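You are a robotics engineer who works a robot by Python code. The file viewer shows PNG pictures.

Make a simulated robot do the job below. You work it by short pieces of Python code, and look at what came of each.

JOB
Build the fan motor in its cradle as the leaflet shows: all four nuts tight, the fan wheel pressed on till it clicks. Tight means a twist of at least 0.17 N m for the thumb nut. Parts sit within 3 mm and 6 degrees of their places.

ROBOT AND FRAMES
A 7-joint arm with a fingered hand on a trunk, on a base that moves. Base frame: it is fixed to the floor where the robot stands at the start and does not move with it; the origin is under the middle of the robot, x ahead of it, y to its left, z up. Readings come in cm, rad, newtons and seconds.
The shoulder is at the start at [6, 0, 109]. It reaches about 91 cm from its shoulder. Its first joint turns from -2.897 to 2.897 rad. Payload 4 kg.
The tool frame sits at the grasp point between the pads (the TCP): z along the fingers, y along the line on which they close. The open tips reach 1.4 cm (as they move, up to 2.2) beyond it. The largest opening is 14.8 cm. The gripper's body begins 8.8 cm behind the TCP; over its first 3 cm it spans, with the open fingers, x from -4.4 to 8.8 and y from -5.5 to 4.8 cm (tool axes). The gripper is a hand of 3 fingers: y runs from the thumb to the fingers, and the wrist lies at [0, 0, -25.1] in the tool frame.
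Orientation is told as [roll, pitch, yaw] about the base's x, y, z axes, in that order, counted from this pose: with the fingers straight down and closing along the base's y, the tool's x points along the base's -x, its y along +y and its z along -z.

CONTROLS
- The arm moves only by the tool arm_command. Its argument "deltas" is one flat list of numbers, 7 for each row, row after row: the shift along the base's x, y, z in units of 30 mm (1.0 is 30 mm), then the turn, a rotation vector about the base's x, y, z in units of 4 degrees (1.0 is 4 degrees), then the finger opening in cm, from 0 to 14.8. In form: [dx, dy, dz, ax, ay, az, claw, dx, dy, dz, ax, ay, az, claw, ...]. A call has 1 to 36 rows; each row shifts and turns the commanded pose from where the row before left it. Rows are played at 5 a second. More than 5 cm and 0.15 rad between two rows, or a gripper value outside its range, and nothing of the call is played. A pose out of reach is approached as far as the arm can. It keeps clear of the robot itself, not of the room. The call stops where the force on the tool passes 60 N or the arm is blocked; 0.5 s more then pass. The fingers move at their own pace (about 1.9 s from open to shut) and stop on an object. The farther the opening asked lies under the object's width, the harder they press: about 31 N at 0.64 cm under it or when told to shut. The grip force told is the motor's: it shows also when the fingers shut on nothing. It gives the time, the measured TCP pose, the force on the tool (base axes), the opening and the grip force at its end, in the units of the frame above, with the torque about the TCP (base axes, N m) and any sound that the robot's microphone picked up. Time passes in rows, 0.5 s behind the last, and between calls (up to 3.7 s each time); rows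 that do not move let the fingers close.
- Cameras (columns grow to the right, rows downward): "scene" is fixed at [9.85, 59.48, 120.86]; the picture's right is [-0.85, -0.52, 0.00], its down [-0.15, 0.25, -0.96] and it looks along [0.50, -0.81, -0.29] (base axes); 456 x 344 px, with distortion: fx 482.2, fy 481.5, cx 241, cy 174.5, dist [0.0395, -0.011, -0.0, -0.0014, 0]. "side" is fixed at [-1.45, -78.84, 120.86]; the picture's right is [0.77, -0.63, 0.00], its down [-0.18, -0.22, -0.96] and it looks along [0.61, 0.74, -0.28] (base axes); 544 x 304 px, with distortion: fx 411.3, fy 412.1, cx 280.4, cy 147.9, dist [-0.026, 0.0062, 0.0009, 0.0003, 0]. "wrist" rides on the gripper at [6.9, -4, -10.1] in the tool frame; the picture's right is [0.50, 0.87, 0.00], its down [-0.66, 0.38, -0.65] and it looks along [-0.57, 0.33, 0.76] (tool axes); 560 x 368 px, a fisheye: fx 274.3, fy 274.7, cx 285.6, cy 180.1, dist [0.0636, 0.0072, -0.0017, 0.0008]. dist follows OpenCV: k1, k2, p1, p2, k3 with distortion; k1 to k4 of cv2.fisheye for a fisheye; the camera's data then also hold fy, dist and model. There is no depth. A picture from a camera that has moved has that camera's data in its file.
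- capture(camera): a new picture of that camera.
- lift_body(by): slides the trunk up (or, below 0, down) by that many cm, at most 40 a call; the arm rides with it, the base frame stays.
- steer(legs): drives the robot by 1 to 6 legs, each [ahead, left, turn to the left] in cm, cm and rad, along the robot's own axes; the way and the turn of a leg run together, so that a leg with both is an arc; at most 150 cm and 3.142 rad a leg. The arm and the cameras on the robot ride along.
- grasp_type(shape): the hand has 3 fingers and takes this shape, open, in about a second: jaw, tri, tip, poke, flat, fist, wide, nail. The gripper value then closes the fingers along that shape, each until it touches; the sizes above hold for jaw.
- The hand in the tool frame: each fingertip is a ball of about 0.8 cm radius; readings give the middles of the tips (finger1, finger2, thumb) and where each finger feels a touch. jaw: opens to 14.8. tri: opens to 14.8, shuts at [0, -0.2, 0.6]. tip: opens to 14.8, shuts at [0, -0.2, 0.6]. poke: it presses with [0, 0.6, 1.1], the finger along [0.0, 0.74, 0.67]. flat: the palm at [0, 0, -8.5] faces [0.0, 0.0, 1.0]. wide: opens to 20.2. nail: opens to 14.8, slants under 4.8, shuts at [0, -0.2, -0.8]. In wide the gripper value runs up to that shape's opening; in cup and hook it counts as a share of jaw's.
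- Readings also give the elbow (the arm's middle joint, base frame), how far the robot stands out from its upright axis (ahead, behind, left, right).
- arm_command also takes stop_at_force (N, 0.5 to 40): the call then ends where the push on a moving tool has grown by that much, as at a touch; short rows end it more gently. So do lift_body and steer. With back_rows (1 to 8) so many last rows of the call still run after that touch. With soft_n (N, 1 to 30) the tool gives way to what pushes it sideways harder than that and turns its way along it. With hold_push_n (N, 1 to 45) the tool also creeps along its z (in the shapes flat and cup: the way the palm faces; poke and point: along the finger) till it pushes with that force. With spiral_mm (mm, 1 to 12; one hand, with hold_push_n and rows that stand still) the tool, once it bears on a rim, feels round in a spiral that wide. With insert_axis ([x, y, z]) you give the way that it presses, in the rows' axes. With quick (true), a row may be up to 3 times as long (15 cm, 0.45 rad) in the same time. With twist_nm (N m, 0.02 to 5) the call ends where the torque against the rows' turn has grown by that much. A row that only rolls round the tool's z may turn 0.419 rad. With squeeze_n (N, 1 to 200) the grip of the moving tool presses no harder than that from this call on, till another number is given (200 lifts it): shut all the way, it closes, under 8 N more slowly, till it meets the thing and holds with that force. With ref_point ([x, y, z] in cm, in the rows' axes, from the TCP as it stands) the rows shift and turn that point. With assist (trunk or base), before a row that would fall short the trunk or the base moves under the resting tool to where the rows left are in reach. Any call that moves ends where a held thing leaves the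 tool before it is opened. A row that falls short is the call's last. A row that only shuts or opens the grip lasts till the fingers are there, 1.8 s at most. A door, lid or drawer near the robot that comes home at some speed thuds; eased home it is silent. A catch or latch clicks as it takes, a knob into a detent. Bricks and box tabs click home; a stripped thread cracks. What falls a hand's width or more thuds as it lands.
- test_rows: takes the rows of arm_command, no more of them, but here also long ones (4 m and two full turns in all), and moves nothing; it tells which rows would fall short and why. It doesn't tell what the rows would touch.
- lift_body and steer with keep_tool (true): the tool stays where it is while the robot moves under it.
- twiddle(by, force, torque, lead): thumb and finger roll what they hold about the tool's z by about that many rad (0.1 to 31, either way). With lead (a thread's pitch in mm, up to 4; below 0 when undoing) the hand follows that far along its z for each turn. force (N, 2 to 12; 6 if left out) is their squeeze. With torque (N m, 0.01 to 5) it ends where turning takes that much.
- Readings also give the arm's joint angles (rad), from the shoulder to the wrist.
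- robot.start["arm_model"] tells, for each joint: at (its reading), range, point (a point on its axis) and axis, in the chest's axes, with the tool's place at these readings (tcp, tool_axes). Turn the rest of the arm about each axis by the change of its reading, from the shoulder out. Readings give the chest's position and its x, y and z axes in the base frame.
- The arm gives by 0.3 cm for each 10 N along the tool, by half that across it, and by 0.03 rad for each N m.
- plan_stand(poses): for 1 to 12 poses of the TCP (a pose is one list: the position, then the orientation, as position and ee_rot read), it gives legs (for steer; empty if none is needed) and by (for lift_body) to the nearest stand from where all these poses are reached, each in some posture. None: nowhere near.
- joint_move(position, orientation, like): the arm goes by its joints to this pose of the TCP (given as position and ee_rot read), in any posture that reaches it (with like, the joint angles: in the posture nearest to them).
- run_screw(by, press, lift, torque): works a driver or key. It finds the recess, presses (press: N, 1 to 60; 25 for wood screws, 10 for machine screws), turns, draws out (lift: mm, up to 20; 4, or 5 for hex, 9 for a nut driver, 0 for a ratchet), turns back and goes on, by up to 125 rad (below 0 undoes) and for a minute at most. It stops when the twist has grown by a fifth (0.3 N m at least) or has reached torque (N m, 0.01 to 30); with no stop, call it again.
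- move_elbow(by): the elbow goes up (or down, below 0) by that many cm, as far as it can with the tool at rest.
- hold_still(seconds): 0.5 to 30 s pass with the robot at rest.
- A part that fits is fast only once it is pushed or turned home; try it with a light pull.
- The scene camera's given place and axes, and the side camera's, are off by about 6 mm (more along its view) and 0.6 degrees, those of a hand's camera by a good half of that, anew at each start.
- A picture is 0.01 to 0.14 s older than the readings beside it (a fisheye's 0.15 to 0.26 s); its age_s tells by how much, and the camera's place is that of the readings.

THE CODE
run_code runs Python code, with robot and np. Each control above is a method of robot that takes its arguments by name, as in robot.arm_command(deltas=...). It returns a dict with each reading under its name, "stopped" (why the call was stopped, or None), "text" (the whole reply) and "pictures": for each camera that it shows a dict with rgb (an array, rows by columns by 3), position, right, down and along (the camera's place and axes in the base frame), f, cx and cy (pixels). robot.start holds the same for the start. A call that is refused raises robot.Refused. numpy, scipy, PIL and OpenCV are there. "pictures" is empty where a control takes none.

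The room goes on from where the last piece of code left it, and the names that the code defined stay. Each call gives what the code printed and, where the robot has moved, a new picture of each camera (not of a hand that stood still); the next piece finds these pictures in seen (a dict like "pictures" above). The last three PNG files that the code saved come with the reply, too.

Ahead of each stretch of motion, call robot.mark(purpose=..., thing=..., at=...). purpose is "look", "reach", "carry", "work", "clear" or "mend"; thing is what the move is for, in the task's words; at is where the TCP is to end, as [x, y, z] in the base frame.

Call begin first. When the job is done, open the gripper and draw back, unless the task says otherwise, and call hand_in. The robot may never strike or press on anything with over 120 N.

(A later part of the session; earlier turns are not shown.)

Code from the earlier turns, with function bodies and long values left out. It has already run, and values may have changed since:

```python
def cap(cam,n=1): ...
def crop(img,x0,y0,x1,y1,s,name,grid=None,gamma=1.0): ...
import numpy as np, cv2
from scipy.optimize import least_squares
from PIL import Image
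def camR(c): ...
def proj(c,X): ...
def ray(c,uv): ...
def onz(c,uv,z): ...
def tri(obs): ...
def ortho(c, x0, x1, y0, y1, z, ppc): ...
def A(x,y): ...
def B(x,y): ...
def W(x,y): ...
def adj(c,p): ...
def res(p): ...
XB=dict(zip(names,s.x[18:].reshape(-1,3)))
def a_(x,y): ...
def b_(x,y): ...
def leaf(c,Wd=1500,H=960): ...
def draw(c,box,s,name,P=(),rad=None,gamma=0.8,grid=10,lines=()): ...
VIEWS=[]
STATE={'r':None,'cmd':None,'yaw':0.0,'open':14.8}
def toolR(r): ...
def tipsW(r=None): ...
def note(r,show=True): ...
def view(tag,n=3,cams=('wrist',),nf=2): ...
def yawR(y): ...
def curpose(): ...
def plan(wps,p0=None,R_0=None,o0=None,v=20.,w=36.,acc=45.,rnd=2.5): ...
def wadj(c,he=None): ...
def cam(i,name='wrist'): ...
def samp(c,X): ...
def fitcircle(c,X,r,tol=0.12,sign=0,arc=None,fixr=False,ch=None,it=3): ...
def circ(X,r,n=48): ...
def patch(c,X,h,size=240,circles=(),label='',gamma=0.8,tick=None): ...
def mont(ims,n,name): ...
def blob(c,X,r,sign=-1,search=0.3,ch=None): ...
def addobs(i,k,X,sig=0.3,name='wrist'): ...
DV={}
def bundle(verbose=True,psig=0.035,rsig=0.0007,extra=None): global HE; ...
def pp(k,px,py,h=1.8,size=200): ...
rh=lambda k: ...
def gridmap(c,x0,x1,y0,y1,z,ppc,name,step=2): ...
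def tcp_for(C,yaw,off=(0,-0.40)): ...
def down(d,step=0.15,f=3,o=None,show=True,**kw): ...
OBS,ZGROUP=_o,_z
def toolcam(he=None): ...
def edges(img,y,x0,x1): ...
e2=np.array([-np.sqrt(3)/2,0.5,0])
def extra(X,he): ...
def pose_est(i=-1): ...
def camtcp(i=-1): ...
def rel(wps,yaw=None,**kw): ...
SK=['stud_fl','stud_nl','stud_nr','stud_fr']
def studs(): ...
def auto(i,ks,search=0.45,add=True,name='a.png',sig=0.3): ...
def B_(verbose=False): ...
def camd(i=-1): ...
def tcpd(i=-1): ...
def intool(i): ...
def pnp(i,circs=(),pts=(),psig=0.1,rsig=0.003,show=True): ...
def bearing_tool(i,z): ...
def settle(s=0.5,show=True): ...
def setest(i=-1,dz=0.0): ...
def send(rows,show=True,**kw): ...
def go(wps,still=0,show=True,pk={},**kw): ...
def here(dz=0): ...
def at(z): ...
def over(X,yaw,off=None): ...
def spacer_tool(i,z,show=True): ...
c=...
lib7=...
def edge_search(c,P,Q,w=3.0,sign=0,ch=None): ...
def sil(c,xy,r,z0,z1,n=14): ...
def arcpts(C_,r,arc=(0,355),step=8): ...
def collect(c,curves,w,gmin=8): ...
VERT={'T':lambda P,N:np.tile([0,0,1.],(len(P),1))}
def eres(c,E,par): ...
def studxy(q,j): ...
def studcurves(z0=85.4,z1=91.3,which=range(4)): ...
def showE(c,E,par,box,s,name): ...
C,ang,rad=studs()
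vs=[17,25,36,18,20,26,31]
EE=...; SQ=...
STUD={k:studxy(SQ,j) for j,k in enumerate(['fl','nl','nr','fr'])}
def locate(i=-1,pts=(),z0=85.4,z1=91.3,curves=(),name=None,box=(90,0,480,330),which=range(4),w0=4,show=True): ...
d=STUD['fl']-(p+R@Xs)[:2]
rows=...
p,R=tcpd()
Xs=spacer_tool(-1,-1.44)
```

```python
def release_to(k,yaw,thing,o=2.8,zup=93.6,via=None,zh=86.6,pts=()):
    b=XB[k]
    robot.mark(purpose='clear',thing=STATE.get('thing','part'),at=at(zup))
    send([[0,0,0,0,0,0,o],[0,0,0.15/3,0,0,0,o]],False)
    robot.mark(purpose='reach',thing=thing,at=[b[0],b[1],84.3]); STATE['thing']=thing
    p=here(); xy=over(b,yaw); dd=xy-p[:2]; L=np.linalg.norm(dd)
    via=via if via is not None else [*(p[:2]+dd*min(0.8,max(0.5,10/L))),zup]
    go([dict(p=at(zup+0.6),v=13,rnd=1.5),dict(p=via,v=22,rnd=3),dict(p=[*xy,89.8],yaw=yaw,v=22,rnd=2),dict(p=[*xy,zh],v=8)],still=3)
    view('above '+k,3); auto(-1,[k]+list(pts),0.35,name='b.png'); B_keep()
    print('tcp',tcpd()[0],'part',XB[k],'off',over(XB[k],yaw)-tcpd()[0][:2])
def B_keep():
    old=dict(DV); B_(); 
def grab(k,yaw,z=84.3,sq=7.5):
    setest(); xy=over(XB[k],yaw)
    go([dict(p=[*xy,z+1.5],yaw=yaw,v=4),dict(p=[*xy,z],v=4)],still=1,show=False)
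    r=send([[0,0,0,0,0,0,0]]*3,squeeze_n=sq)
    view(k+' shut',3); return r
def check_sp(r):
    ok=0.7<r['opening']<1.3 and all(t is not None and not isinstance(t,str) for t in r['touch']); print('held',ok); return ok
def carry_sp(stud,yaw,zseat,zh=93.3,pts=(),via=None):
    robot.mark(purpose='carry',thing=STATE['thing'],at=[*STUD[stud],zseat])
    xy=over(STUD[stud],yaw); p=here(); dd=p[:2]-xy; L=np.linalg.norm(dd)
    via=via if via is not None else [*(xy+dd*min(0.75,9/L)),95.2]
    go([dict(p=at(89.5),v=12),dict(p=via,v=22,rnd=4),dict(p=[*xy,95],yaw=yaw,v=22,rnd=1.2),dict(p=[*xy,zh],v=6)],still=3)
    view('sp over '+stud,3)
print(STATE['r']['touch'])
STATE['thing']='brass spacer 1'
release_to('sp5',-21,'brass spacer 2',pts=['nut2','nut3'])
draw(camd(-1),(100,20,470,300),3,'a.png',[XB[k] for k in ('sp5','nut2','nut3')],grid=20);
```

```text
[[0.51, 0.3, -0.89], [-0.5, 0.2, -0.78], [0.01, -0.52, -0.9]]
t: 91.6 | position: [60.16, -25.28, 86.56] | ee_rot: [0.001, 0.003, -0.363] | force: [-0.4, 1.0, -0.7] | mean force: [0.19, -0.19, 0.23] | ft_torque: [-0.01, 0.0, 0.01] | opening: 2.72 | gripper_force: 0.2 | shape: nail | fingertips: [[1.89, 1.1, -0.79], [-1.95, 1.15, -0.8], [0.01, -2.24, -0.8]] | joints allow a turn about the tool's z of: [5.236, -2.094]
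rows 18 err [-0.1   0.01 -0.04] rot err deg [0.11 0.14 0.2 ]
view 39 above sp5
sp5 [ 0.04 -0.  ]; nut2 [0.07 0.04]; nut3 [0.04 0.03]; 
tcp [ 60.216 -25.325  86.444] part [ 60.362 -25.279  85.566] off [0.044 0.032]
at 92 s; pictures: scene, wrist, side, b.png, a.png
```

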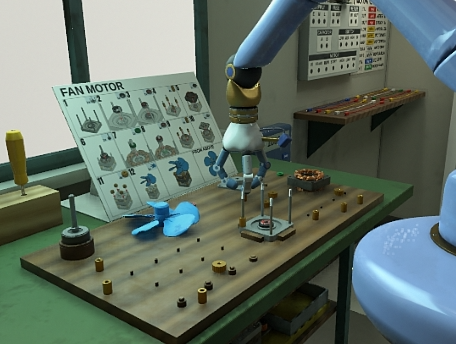

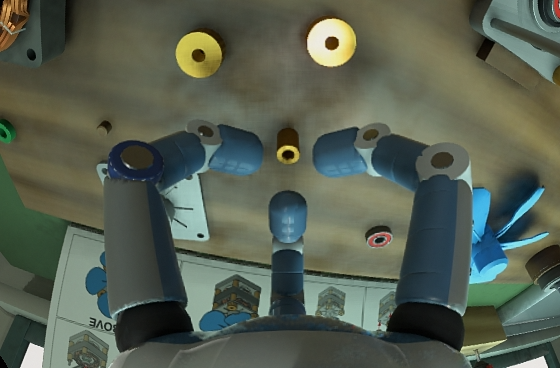

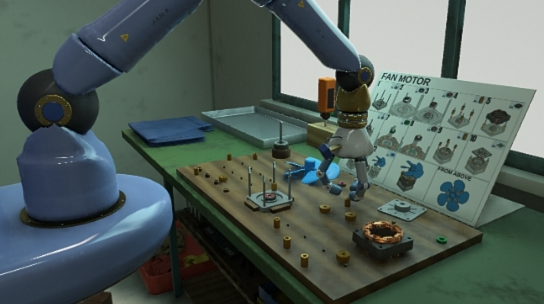

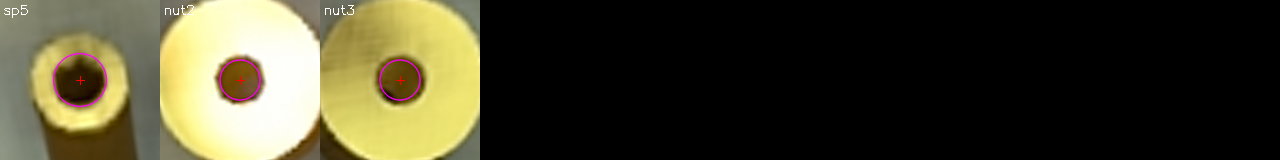

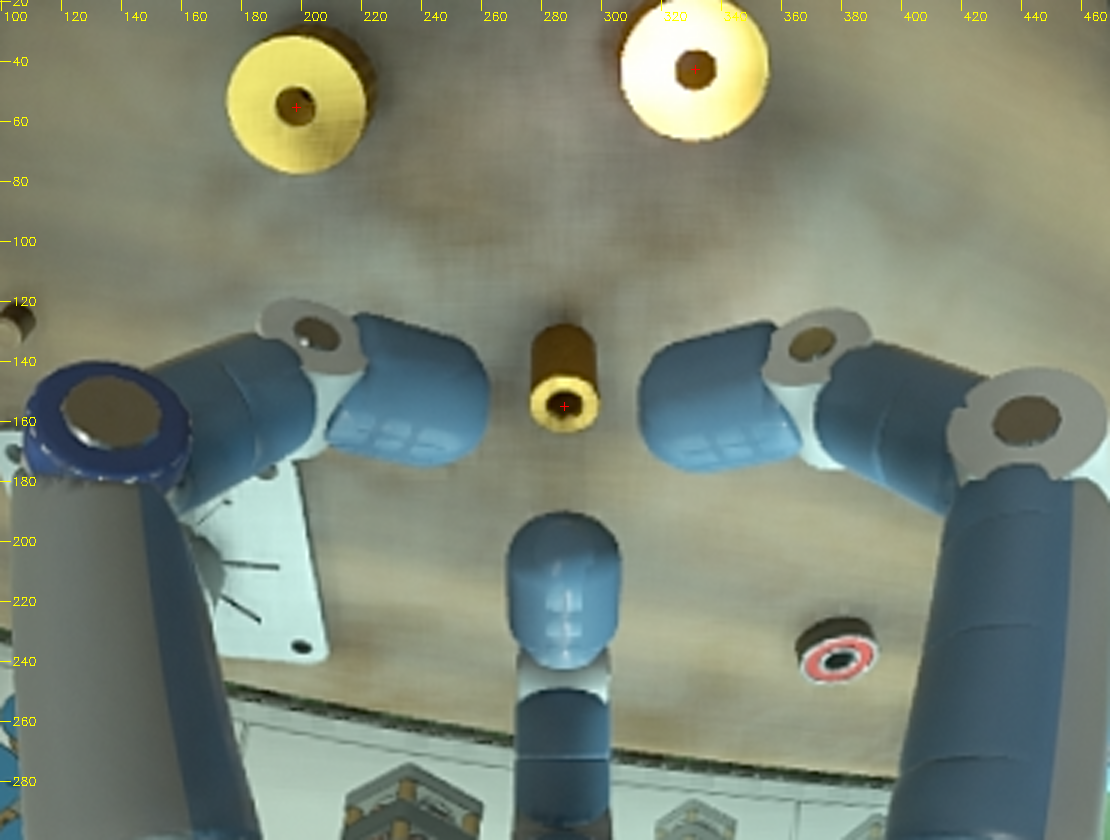

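```python
r=grab('sp5',-21)
if check_sp(r):
    carry_sp('fr',-21,85.5)
    locate(-1,['sp6','sp7','nut1','nut3','nut4'],name='a.png'); spacer_tool(-1,-1.44)
    draw(camd(-1),(245,110,330,210),8,'b.png',gamma=0.7);
```

```text
t: 94.3 | position: [60.27, -25.2, 84.36] | ee_rot: [-0.003, -0.002, -0.373] | force: [-0.3, 0.2, -0.8] | mean force: [-0.08, -0.1, 0.21] | ft_torque: [0.0, 0.03, 0.01] | opening: 0.87 | gripper_force: 7.9 | shape: nail | fingertips: [[1.07, 0.5, -0.85], [-0.98, 0.65, -0.96], [-0.03, -1.28, -0.87]] | touch: [[0.45, 0.27, -0.92], [-0.52, 0.34, -0.9], [-0.18, -0.58, -0.9]] | joints allow a turn about the tool's z of: [5.236, -2.094]
view 40 sp5 shut
held True
t: 97.0 | position: [51.08, -16.8, 93.41] | ee_rot: [-0.003, -0.002, -0.373] | force: [0.7, -0.1, 0.1] | mean force: [-0.03, -0.16, -0.2] | ft_torque: [0.01, 0.02, 0.03] | opening: 0.87 | gripper_force: 7.6 | shape: nail | fingertips: [[1.07, 0.5, -0.85], [-0.98, 0.65, -0.96], [-0.03, -1.28, -0.87]] | touch: [[0.39, 0.24, -0.89], [-0.48, 0.32, -0.92], [-0.11, -0.57, -0.92]] | joints allow a turn about the tool's z of: [5.411, -2.618]
rows 13 err [-0.1   0.1   0.11] rot err deg [-0.2  -0.04 -0.37]
view 41 sp over fr
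locate 41 [ 0.053 -0.052  0.028  0.001  0.     0.003] n 97 med 0.24 [array([ 0.1, -0. ]), array([-0.1, -0.1]), array([-0. , -3.9])] tcp [ 51.075 -16.854  93.333] tilt [-0.    -0.003]
spacer hole [-0.178  0.039 -1.44 ] 0.335 outer [-0.161  0.031 -1.44 ] 0.602
at 97 s; pictures: scene, wrist, side, a.png, b.png
```

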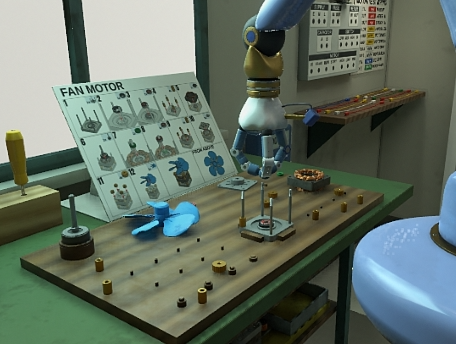

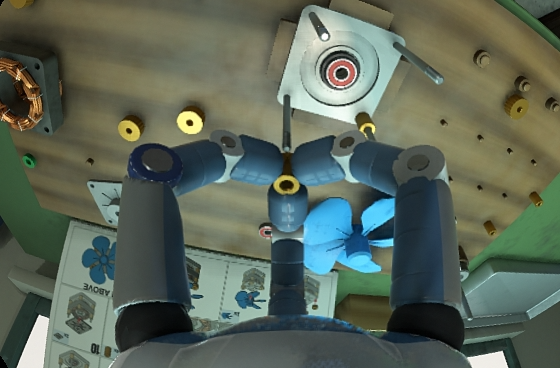

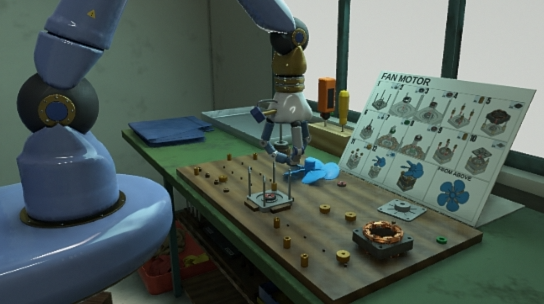

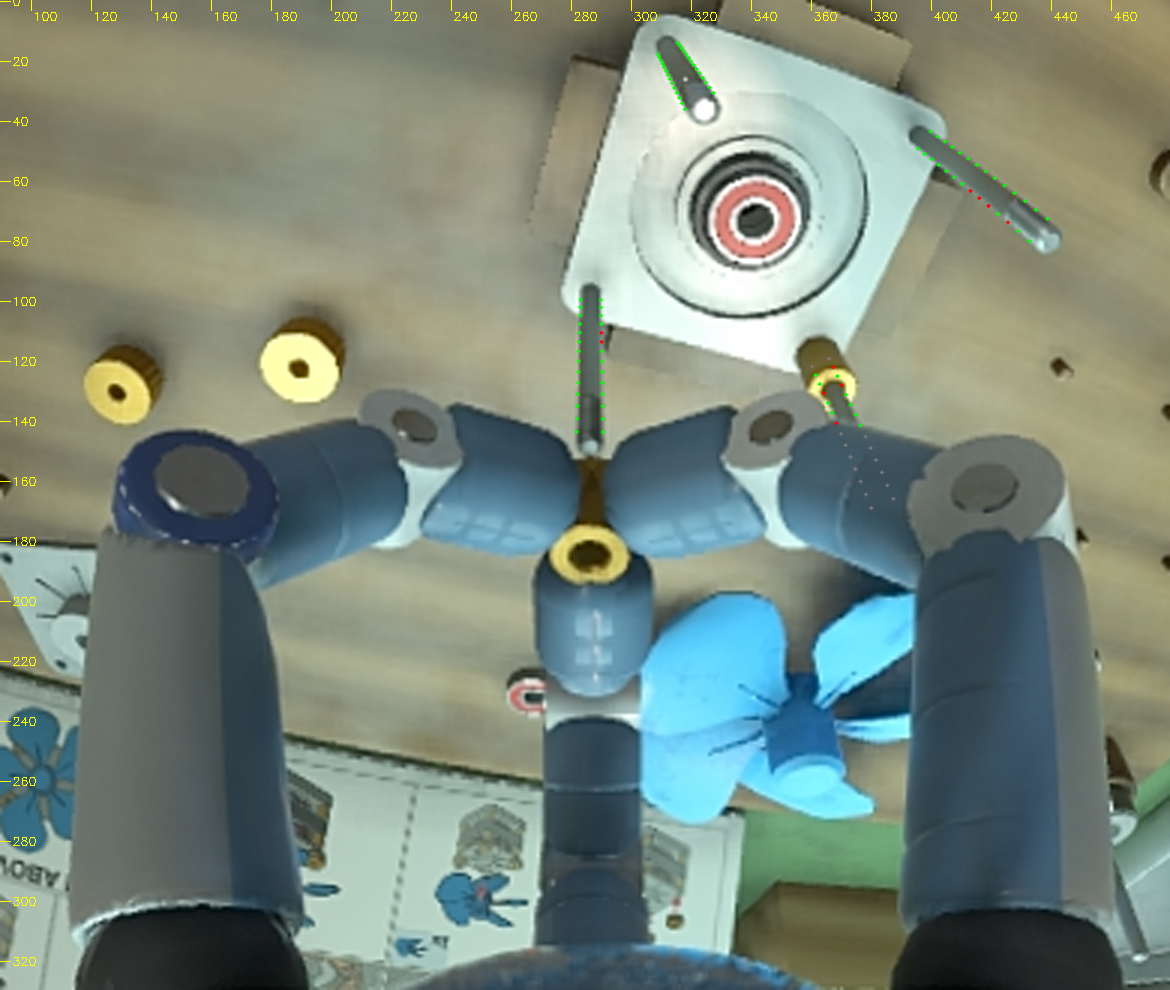

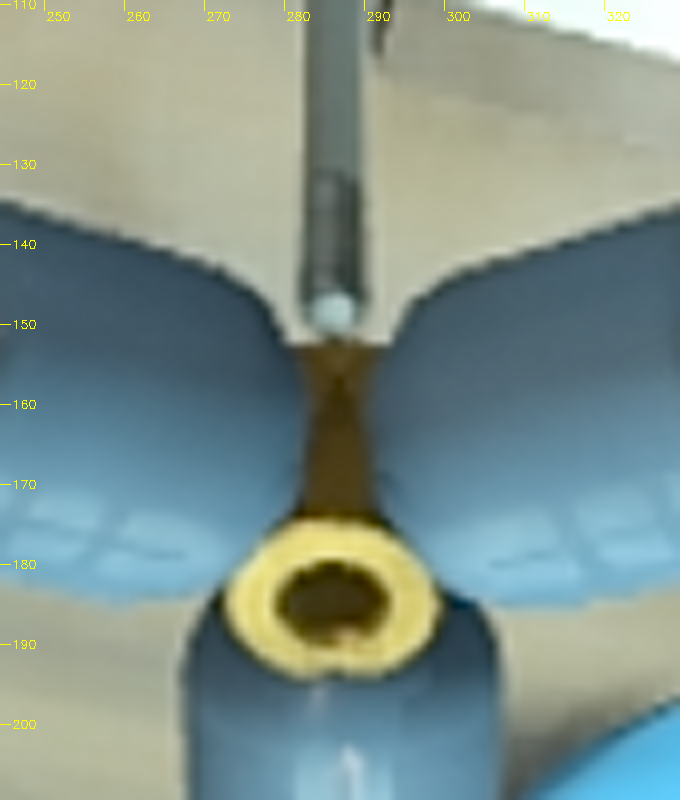

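```python
def thread(stud,zseat,ztop=-1.46,L=1.79,adjd=(0,0)):
    p,R=tcpd(); Xs=spacer_tool(-1,ztop,False); Xs[2]=ztop+L
    d=STUD[stud]-(p+R@Xs)[:2]+adjd; print('corr',d)
    ze=91.8+Xs[2]; a=p[2]-ze-0.25; n=max(int(np.ceil(a/0.45)),2)
    rows=[[d[0]/3,d[1]/3,-a/n/3,0,0,0,0]]+[[0,0,-a/n/3,0,0,0,0]]*(n-1)+[[0,0,-.2/3,0,0,0,0]]*4
    b=(ze-0.55)-(zseat+Xs[2]+0.35); n=int(np.ceil(b/0.5))
    rows+=[[0,0,-b/n/3,0,0,0,0]]*n+[[0,0,-.15/3,0,0,0,0]]*5
    r=send(rows,stop_at_force=2.5); print('expected seat tcp z',zseat+Xs[2]); view('sp '+stud+' seated',2)
    return abs(r['position'][2]-(zseat+Xs[2]))<0.3
ok=thread('fr',85.08); print(ok)
draw(cam(-1),(180,60,400,260),4,'a.png',gamma=0.7);
```

```text
corr [0.053 0.001]
t: 102.3 | position: [51.25, -16.83, 85.43] | ee_rot: [-0.003, -0.002, -0.373] | force: [0.6, 0.1, 0.4] | ft_torque: [-0.02, -0.02, -0.05] | opening: 0.91 | gripper_force: 7.2 | shape: nail | fingertips: [[0.85, 0.57, -0.9], [-0.98, 0.65, -0.96], [-0.03, -1.28, -0.87]] | touch: [[0.45, 0.29, -0.9], [-0.64, 0.3, -0.79], [-0.06, -0.58, -0.94]] | joints allow a turn about the tool's z of: [5.411, -2.618] | stopped in row 24: the force on the tool changed by as much as was asked; the commanded pose now lies on the row's line, as far along as the tool got
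expected seat tcp z 85.41
view 42 sp fr seated
True
at 102 s; pictures: scene, wrist, side, a.png
```

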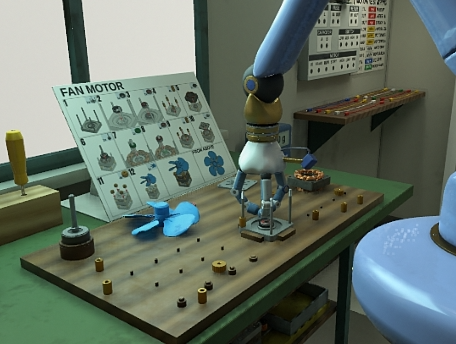

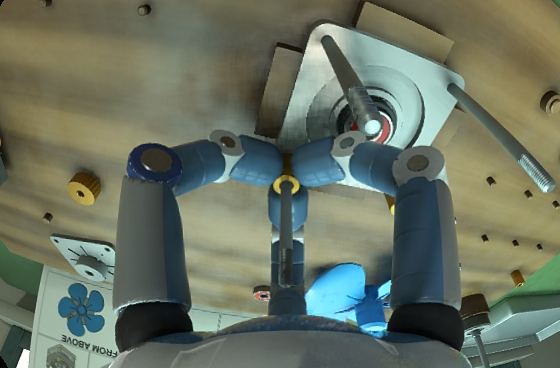

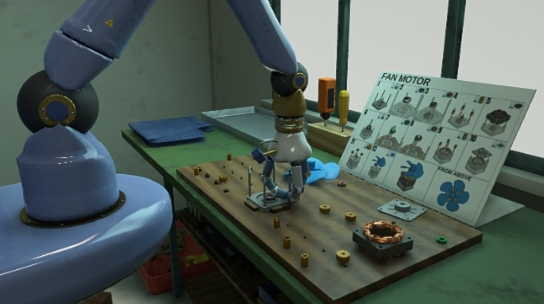

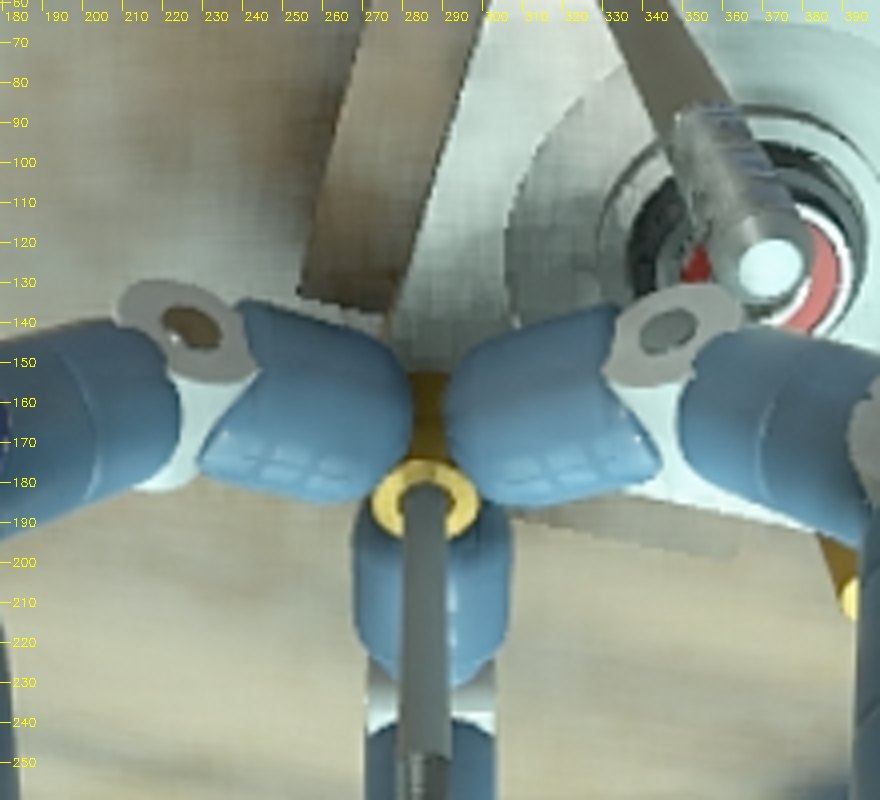

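```python
gridmap(camd(25),35,60,-46,-14,84.1,36,'a.png',2)
PEGS=[onz(cam(0,'side'),uv,84.1) for uv in [(287.5,224.3),(304.4,236.3),(323.2,249.7),(345,264.5),(392.7,222)]]
print(np.array(PEGS))
def B_keep():
    pass
def release_to(k,yaw,thing,o=2.8,zup=93.6,via=None,zh=86.6,pts=(),zg=84.3):
    b=XB[k]
    robot.mark(purpose='clear',thing=STATE.get('thing','part'),at=at(zup))
    send([[0,0,0,0,0,0,o],[0,0,0.15/3,0,0,0,o]],False)
    robot.mark(purpose='reach',thing=thing,at=[b[0],b[1],zg]); STATE['thing']=thing
    p=here(); xy=over(b,yaw); dd=xy-p[:2]; L=np.linalg.norm(dd)
    via=via if via is not None else [*(p[:2]+dd*min(0.85,max(0.5,10/L))),zup]
    go([dict(p=at(zup+0.6),v=13,rnd=1.5),dict(p=via,yaw=yaw,v=22,rnd=3),dict(p=[*xy,zh+3.2],v=22,rnd=2),dict(p=[*xy,zh],v=8)],still=3)
    view('above '+k,3); look_part(k,yaw,pts)
def look_part(k,yaw,pts=()):
    locate(-1,[k]+list(pts),which=())
    c=camd(-1); X=blob(c,XB[k],rh(k),-1,0.4); X,rr,e=fitcircle(c,X,rh(k),.08,1); print('part',X,rr,X-XB[k]); XB[k]=X
    print('off',over(XB[k],yaw)-tcpd()[0][:2])
```

```text
[[ 44.679 -24.209  84.1  ]
 [ 44.039 -29.725  84.1  ]
 [ 43.394 -35.188  84.1  ]
 [ 42.89  -40.625  84.1  ]
 [ 61.171 -36.423  84.1  ]]
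at 102 s; pictures: a.png
```

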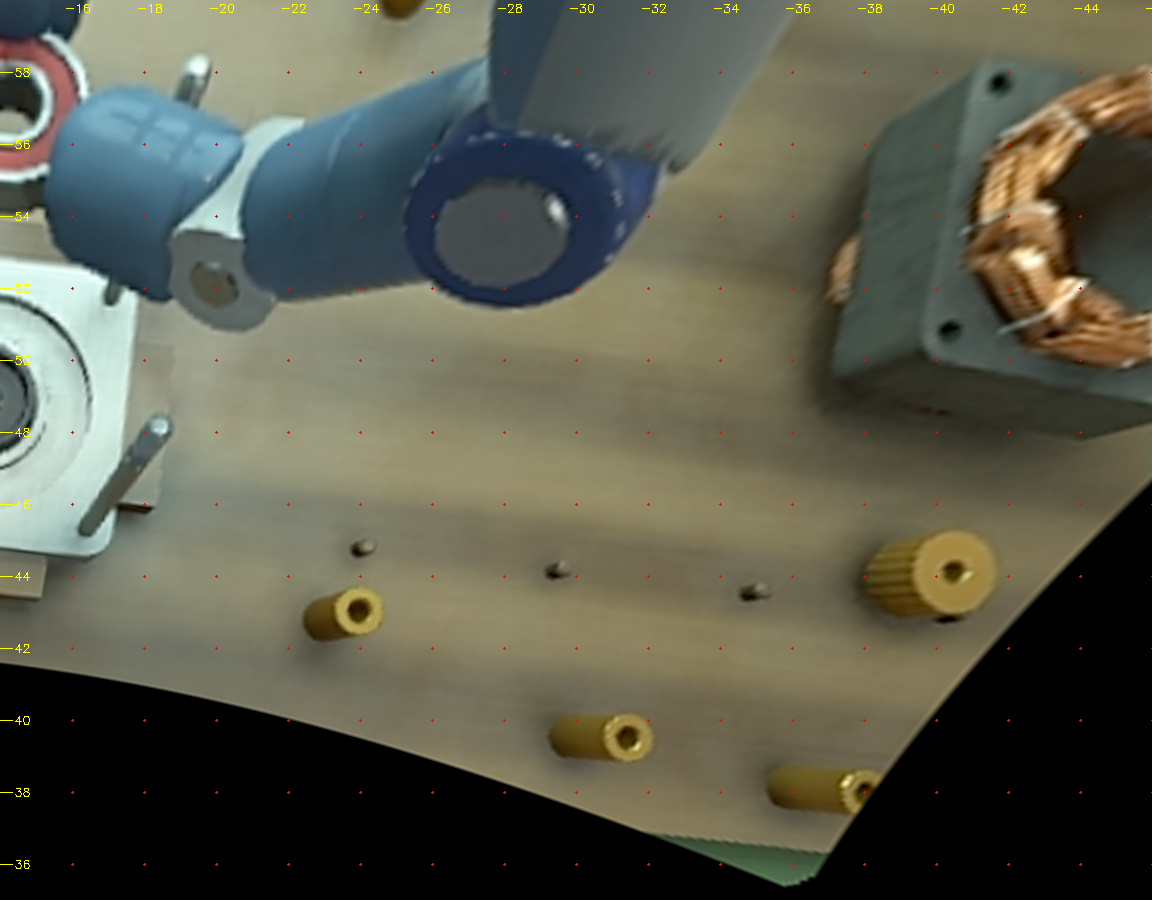

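```python
release_to('sp6',9,'brass spacer 3',pts=['sp7'])
off=over(XB['sp6'],9)-tcpd()[0][:2]
if np.abs(off).max()<0.45:
    r=grab('sp6',9)
    if check_sp(r):
        carry_sp('nr',9,85.4,via=[*here()[:2],94.5])
        locate(-1,['sp7','nut1','nut3','nut2'],z0=87.2,name='a.png'); spacer_tool(-1,-1.46)
        draw(camd(-1),(245,110,330,210),8,'b.png',gamma=0.7);
```

```text
t: 107.2 | position: [42.6, -23.15, 86.66] | ee_rot: [0.003, -0.002, 0.162] | force: [-0.7, -0.5, 0.0] | mean force: [-0.07, 0.4, 0.04] | ft_torque: [0.02, 0.01, 0.01] | opening: 2.72 | gripper_force: 0.0 | shape: nail | fingertips: [[1.84, 1.03, -0.83], [-1.9, 1.05, -0.77], [-0.02, -2.25, -0.92]] | joints allow a turn about the tool's z of: [6.283, -1.92]
rows 16 err [-0.16  0.06  0.06] rot err deg [ 0.19 -0.09  0.28]
view 43 above sp6
locate 43 [ 0.069 -0.151  0.03  -0.001 -0.     0.002] n 0 med None [array([ 0.1, -2.2]), array([-0.1,  0.1])] tcp [ 42.713 -23.257  86.549] tilt [0.003 0.004]
part [ 42.872 -23.127  85.565] 0.32089697118618027 [0.035 0.024 0.   ]
off [0.078 0.067]
t: 110.0 | position: [42.8, -23.12, 84.35] | ee_rot: [0.001, 0.004, 0.162] | force: [-0.4, -0.7, 0.0] | mean force: [0.07, 0.22, 0.4] | ft_torque: [0.02, -0.03, -0.01] | opening: 0.92 | gripper_force: 7.4 | shape: nail | fingertips: [[0.98, 0.57, -0.92], [-0.92, 0.44, -0.88], [0.01, -1.21, -0.9]] | touch: [[0.55, 0.36, -1.02], [-0.37, 0.27, -0.85], [0.09, -0.75, -0.88]] | joints allow a turn about the tool's z of: [6.283, -1.92]
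view 44 sp6 shut
held True
t: 112.5 | position: [44.81, -16.24, 93.25] | ee_rot: [0.001, 0.004, 0.162] | force: [0.0, 0.1, 0.5] | mean force: [0.02, 0.08, -0.56] | ft_torque: [0.0, 0.0, 0.03] | opening: 0.92 | gripper_force: 7.4 | shape: nail | fingertips: [[0.98, 0.57, -0.92], [-0.92, 0.44, -0.88], [0.01, -1.21, -0.9]] | touch: [[0.62, 0.29, -0.98], [-0.43, 0.3, -0.96], [0.09, -0.72, -0.91]] | joints allow a turn about the tool's z of: [5.934, -1.222]
rows 12 err [-0.21  0.04 -0.05] rot err deg [0.02 0.24 0.28]
view 45 sp over nr
locate 45 [ 0.155 -0.014  0.158 -0.     0.    -0.001] n 66 med 0.53 [array([ 1.2, -0.3]), array([0. , 0.2]), array([-0.1,  0. ])] tcp [ 44.953 -16.249  93.269] tilt [-0.007  0.001]
spacer hole [ 0.041 -0.033 -1.46 ] 0.296 outer [ 0.051 -0.013 -1.46 ] 0.609
at 113 s; pictures: scene, wrist, side, a.png, b.png
```

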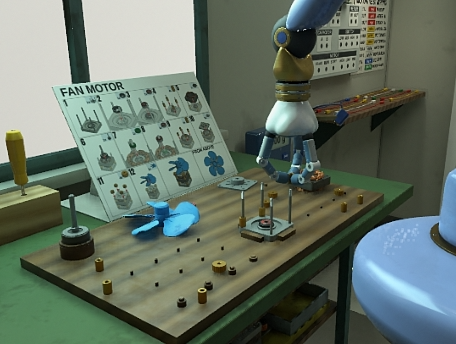

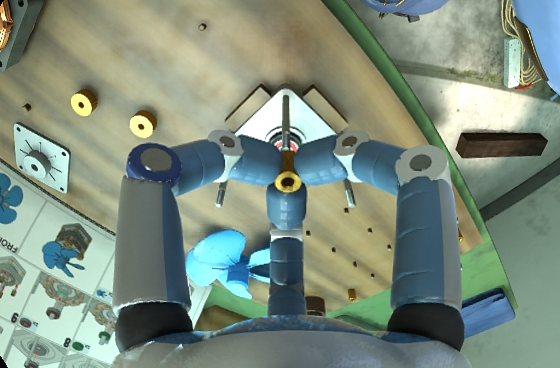

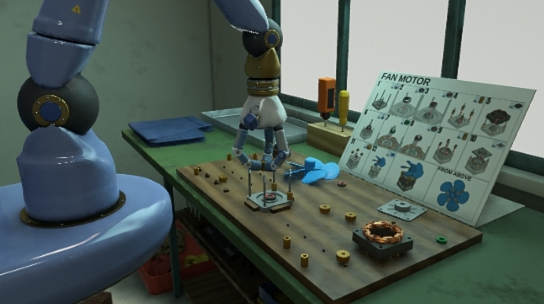

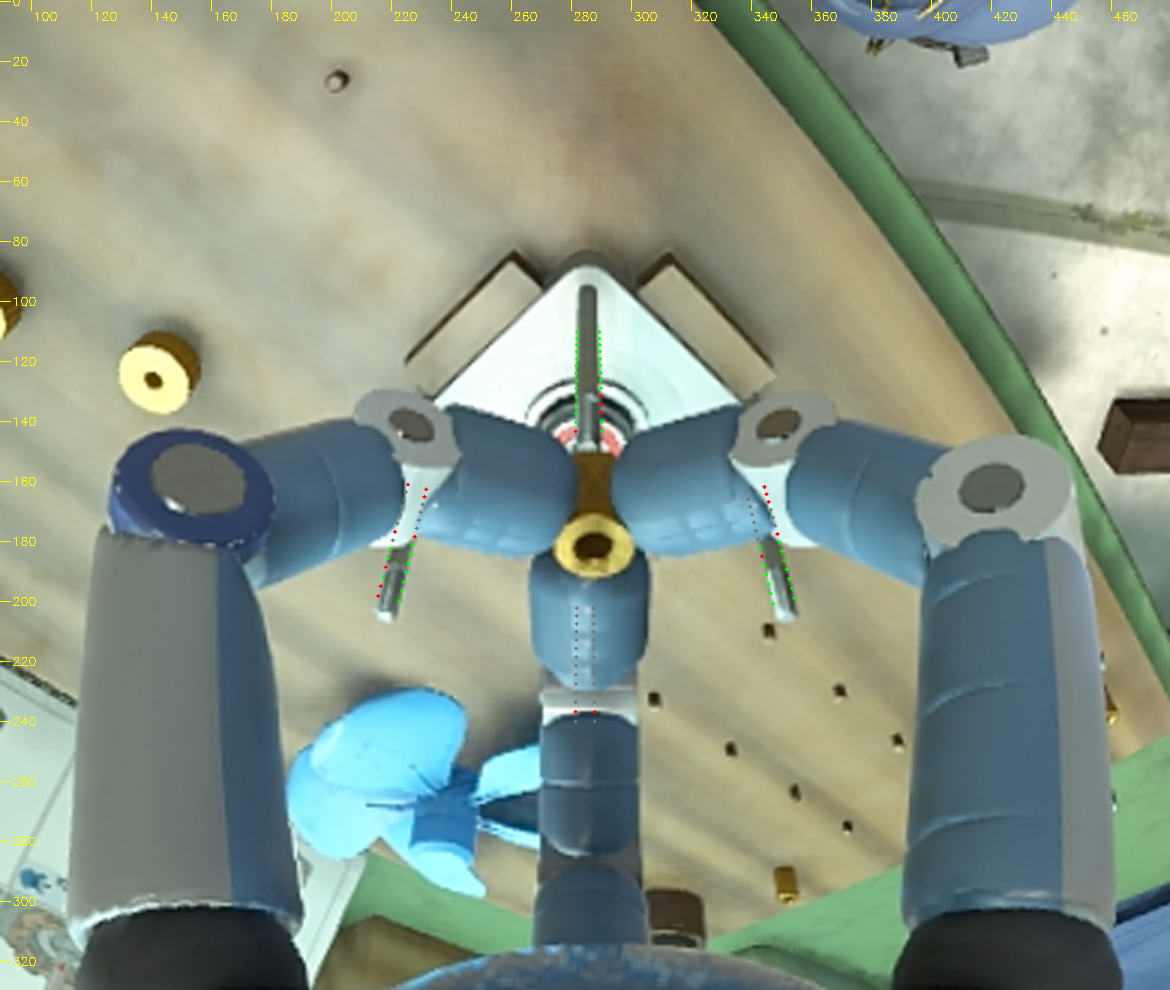

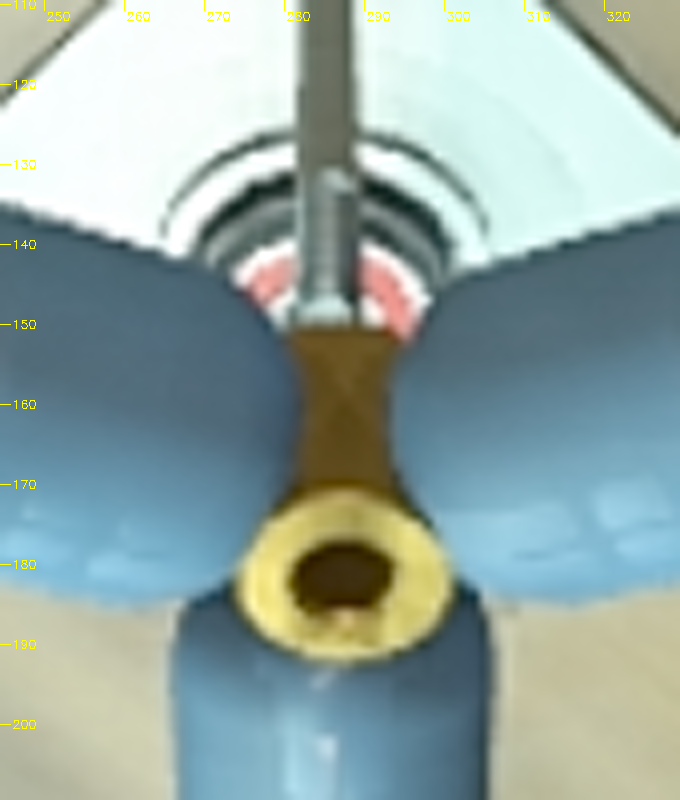

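```python
def spacer_bottom(i,zb,ztop):
    t=intool(i); top=spacer_tool(i,ztop,False); u=proj(t,top)[0]
    col=t['rgb'][140:165,int(round(u))-1:int(round(u))+2].mean(1); br=col[:,0]/(col[:,2]+8); lum=col.mean(1)
    g=np.linalg.norm(np.diff(col,axis=0),axis=1); j=5+g[5:18].argmax(); w=g[j-1:j+2]; vv=140.5+(w*np.arange(j-1,j+2)).sum()/w.sum()
    E=onz(t,(u,vv),zb); B=E+e2*0.595; lat=np.array([0.5,np.sqrt(3)/2,0]); B=B+lat*((top-B)@lat)
    print('top',top,'bottom',B,'edge v %.1f'%vv,'lean deg %.1f'%np.degrees(((top-B)@e2)/1.79)); return top,B
for i in (36,41,45): spacer_bottom(i,.33,-1.46)
def footcurves(which):
    out=[]
    for j in which:
        def fn(c,q,j=j):
            xy=studxy(q,j); d=np.asarray(c['position'])[:2]-xy; a=np.degrees(np.arctan2(d[1],d[0])); return arcpts([*xy,85.06],q[4],(a-40,a+40),20)
        out.append((fn,None,0,dict(sig=0.5)))
    return out
def tipcurves(which):
    out=[]
    for j in which:
        def fn(c,q,j=j):
            xy=studxy(q,j); d=xy-np.asarray(c['position'])[:2]; a=np.degrees(np.arctan2(d[1],d[0])); return arcpts([*xy,91.79],0.16,(a-30,a+30),20)
        out.append((fn,None,0,dict(sig=0.6,blueok=True)))
    return out
locate(36,['sp5','sp6'],curves=footcurves([0,1,2,3]))
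cv=footcurves([2])+[((lambda c,q,j=j:sil(c,studxy(q,j),q[4],90,91.4,8)),None,0,dict(VERT,sig=0.6)) for j in (1,3)]+[((lambda c,q:arcpts([*q[:2],84.95],1.74,(165,200,238,275))),None,-1,{})]
locate(45,['nut2'],z0=85.4,z1=90,which=[2],curves=cv,name='a.png',box=(180,60,400,240))
c=camd(45);print(proj(c,[*STUD['nr'],91.79]),proj(c,[*STUD['nl'],91.79]),proj(c,[*STUD['fr'],91.79]))
draw(c,(200,80,370,220),7,'b.png',gamma=0.8,lines=[circ([*STUD[k],91.79],.16) for k in STUD]+[circ([*STUD['nr'],85.06],.245)]);
```

```text
top [-0.064  0.03  -1.46 ] bottom [-0.071  0.034  0.33 ] edge v 150.6 lean deg -0.2
top [-0.154  0.025 -1.46 ] bottom [ 0.115 -0.13   0.33 ] edge v 146.5 lean deg 9.9
top [ 0.046 -0.023 -1.46 ] bottom [-0.013  0.011  0.33 ] edge v 149.5 lean deg -2.2
Traceback (most recent call last):
  File "code59", line 23, in <module>
    locate(36,['sp5','sp6'],curves=footcurves([0,1,2,3]))
    ~~~~~~^^^^^^^^^^^^^^^^^^^^^^^^^^^^^^^^^^^^^^^^^^^^^^^
  File "code52", line 15, in locate
    s=least_squares(f,DV[i],loss='cauchy',x_scale='jac'); DV[i]=s.x
  File "code52", line 14, in f
    c=adj(c0,p); return np.concatenate([eres(c,E,SQ),p[:3]/.1,p[3:]/.003]+[(proj(c,X)-uv)/0.35 for uv,X in Bp])
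                                        ~~~~^^^^^^^^
ValueError: operands could not be broadcast together with shapes (4,2) (5,2)
at 113 s; pictures: none, as the robot has not moved
```

```python
def arcpts(C_,r,arc=(0,355),step=8):
    a=np.radians(np.concatenate([np.linspace(p,q,max(int(abs(q-p)/step+1e-3)+1,3)) for p,q in np.reshape(arc,(-1,2))])); N=np.c_[np.cos(a),np.sin(a),0*a]
    return np.asarray(C_,float)+N*r,N
locate(36,['sp5','sp6'],curves=footcurves([0,1,2,3]))
cv=footcurves([2])+[((lambda c,q,j=j:sil(c,studxy(q,j),q[4],90,91.4,8)),None,0,dict(VERT,sig=0.6)) for j in (1,3)]+[((lambda c,q:arcpts([*q[:2],84.95],1.74,(165,200,238,275))),None,-1,{})]
locate(45,['nut2'],z0=85.4,z1=90,which=[2],curves=cv,name='a.png',box=(180,60,400,240))
c=camd(45);print(proj(c,[*STUD['nr'],91.79]),proj(c,[*STUD['nl'],91.79]),proj(c,[*STUD['fr'],91.79]))
draw(c,(200,80,370,220),7,'b.png',gamma=0.8,lines=[circ([*STUD[k],91.79],.16) for k in STUD]+[circ([*STUD['nr'],85.06],.245)]);
```

```text
locate 36 [ 0.054  0.05   0.037  0.002 -0.001  0.   ] n 122 med 0.3 [array([-0.1, -0.3]), array([0.5, 0.1])] tcp [ 51.875 -10.554  93.675] tilt [0.001 0.001]
locate 45 [ 0.114 -0.014  0.194  0.002 -0.001 -0.005] n 75 med 0.34 [array([0. , 0.1])] tcp [ 44.943 -16.246  93.324] tilt [-0.006  0.003]
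[285.668 147.845] [352.003 204.17 ] [218.176 203.955]
at 113 s; pictures: a.png, b.png
```

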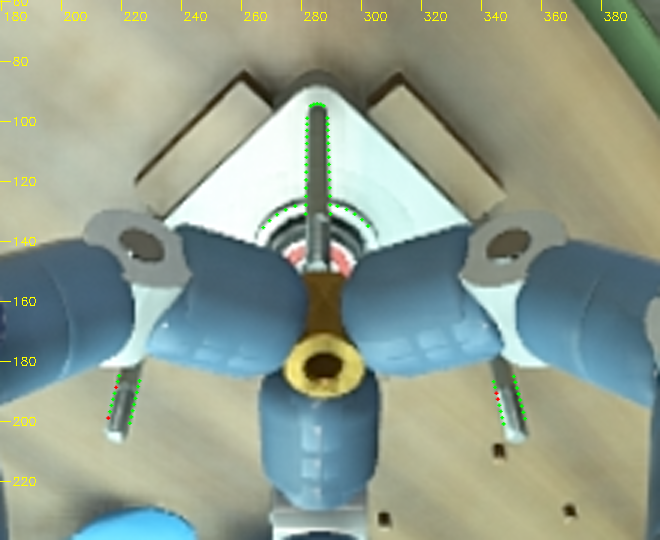

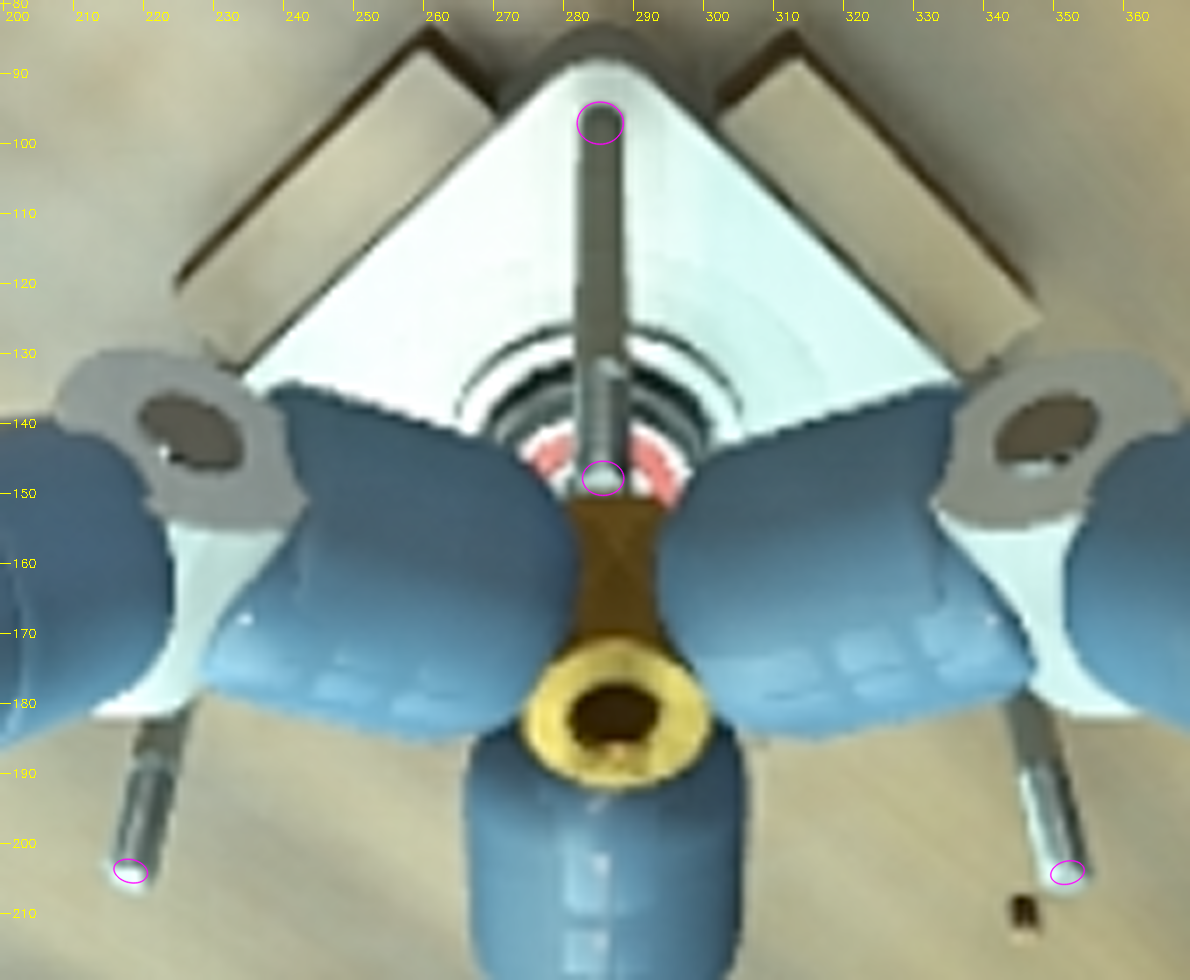

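```python
ok=thread('nr',85.08,adjd=(-0.02,-0.02)); print(ok)
draw(cam(-1),(180,60,400,260),4,'a.png',gamma=0.7);
```

```text
corr [0.179 0.043]
t: 117.6 | position: [45.06, -16.19, 85.29] | ee_rot: [0.001, 0.004, 0.162] | force: [0.4, -0.9, 0.3] | ft_torque: [0.02, -0.01, -0.01] | opening: 0.9 | gripper_force: 7.8 | shape: nail | fingertips: [[1.1, 0.63, -0.91], [-0.92, 0.44, -0.88], [0.01, -1.21, -0.9]] | touch: [[0.58, 0.27, -0.94], [-0.41, 0.35, -0.92], [0.0, -0.66, -0.87]] | joints allow a turn about the tool's z of: [5.934, -2.094] | stopped in row 23: the force on the tool changed by as much as was asked; the commanded pose now lies on the row's line, as far along as the tool got
expected seat tcp z 85.41
view 46 sp nr seated
True
at 118 s; pictures: scene, wrist, side, a.png
```

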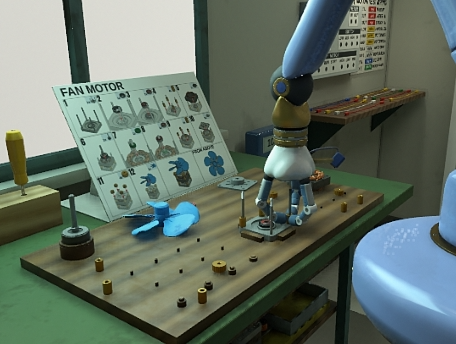

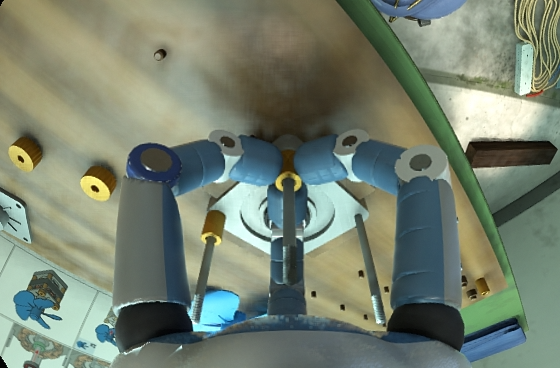

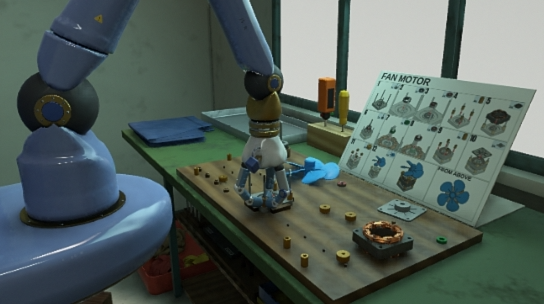

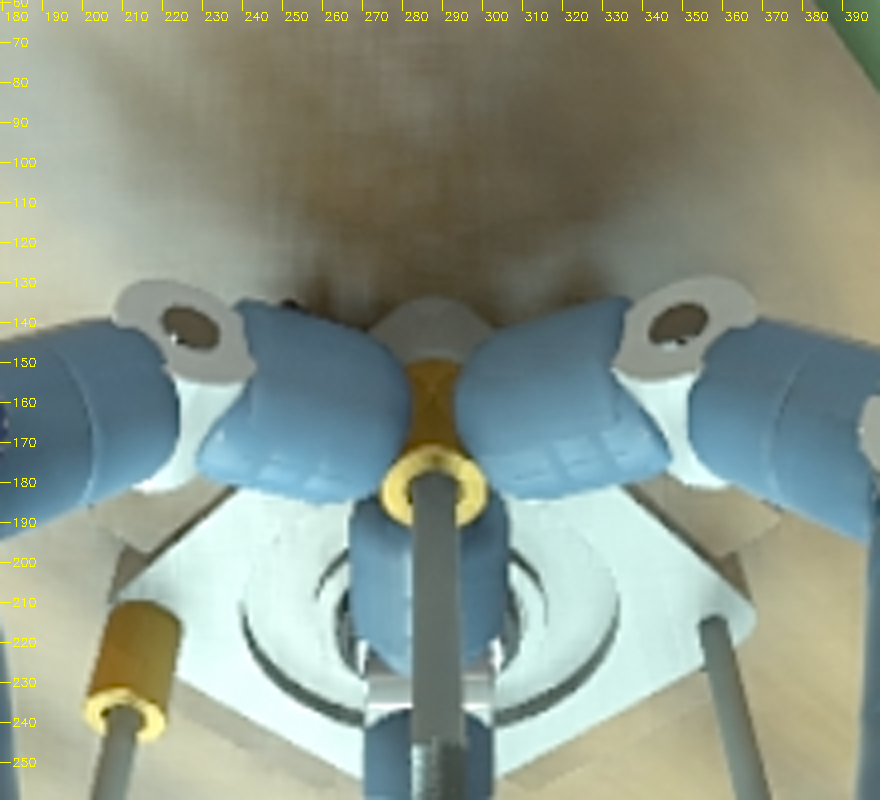

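```python
def release_to(k,yaw,thing,o=2.8,o1=1.9,zup=93.6,via=None,zh=86.6,pts=(),zg=84.3):
    b=XB[k]
    robot.mark(purpose='clear',thing=STATE.get('thing','part'),at=at(zup))
    send([[0,0,0,0,0,0,o1],[0,0,0.3/3,0,0,0,o1]],False); STATE['open']=o
    robot.mark(purpose='reach',thing=thing,at=[b[0],b[1],zg]); STATE['thing']=thing
    p=here(); xy=over(b,yaw); dd=xy-p[:2]; L=np.linalg.norm(dd)
    via=via if via is not None else [*(p[:2]+dd*min(0.85,max(0.5,10/L))),zup]
    go([dict(p=at(zup+0.6),v=13,rnd=1.5),dict(p=via,yaw=yaw,v=22,rnd=3),dict(p=[*xy,zh+3.2],v=22,rnd=2),dict(p=[*xy,zh],v=8)],still=3)
    view('above '+k,3); look_part(k,yaw,pts)
release_to('sp7',25,'brass spacer 4',pts=['nut4'])
off=over(XB['sp7'],25)-tcpd()[0][:2]
if np.abs(off).max()<0.45:
    r=grab('sp7',25)
    if check_sp(r):
        carry_sp('nl',39,85.4,via=[41,-25,95])
        locate(-1,['nut3','nut2'],z0=87.2,curves=footcurves([1]),name='a.png'); spacer_bottom(-1,.33,-1.46)
        draw(camd(-1),(245,110,330,210),8,'b.png',gamma=0.7,lines=[circ([*STUD[k],91.79],.16) for k in STUD]);
```

```text
t: 122.2 | position: [39.64, -30.03, 86.55] | ee_rot: [0.001, -0.005, 0.434] | force: [-0.6, -0.5, -0.4] | mean force: [-0.14, -0.18, -0.36] | ft_torque: [-0.03, 0.0, 0.01] | opening: 2.68 | gripper_force: 0.1 | shape: nail | fingertips: [[1.91, 1.08, -0.81], [-1.9, 1.15, -0.8], [0.0, -2.19, -0.85]] | joints allow a turn about the tool's z of: [6.283, -1.396]
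rows 15 err [ 0.13  0.11 -0.05] rot err deg [ 0.17 -0.24 -0.13]
view 47 above sp7
locate 47 [ 0.08  -0.228 -0.141 -0.001 -0.001  0.001] n 0 med None [array([-0. , -0.1]), array([-0. ,  0.1])] tcp [ 39.671 -30.171  86.543] tilt [ 0.005 -0.001]
part [ 39.531 -30.115  85.566] 0.285924128900807 [-0.035 -0.06   0.   ]
off [-0.201 -0.028]
t: 125.0 | position: [39.55, -30.07, 84.43] | ee_rot: [-0.004, 0.003, 0.431] | force: [0.6, -0.3, 0.0] | mean force: [-0.14, -0.1, 0.17] | ft_torque: [0.01, 0.02, 0.0] | opening: 0.9 | gripper_force: 8.2 | shape: nail | fingertips: [[0.96, 0.58, -0.9], [-1.1, 0.59, -0.86], [-0.03, -1.18, -0.84]] | touch: [[0.49, 0.3, -0.85], [-0.54, 0.45, -0.91], [-0.03, -0.6, -0.92]] | joints allow a turn about the tool's z of: [6.283, -1.396]
view 48 sp7 shut
held True
t: 128.1 | position: [45.68, -9.98, 93.48] | ee_rot: [0.0, 0.001, 0.673] | force: [0.3, -0.8, 0.0] | mean force: [-0.06, 0.49, -0.27] | ft_torque: [-0.01, 0.02, 0.0] | opening: 0.87 | gripper_force: 7.1 | shape: nail | fingertips: [[0.98, 0.56, -0.84], [-1.1, 0.59, -0.86], [0.0, -1.14, -0.93]] | touch: [[0.47, 0.3, -0.92], [-0.52, 0.41, -0.84], [-0.05, -0.63, -0.91]] | joints allow a turn about the tool's z of: [6.283, -1.745]
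rows 15 err [-0.05  0.14  0.18] rot err deg [-0.04  0.04 -0.44]
view 49 sp over nl
locate 49 [ 0.1   -0.013  0.071  0.005  0.    -0.005] n 101 med 0.21 [] tcp [ 45.796 -10.089  93.457] tilt [-0.002  0.003]
top [-0.024  0.046 -1.46 ] bottom [-0.093  0.086  0.33 ] edge v 151.3 lean deg -2.6
at 128 s; pictures: scene, wrist, side, a.png, b.png
```

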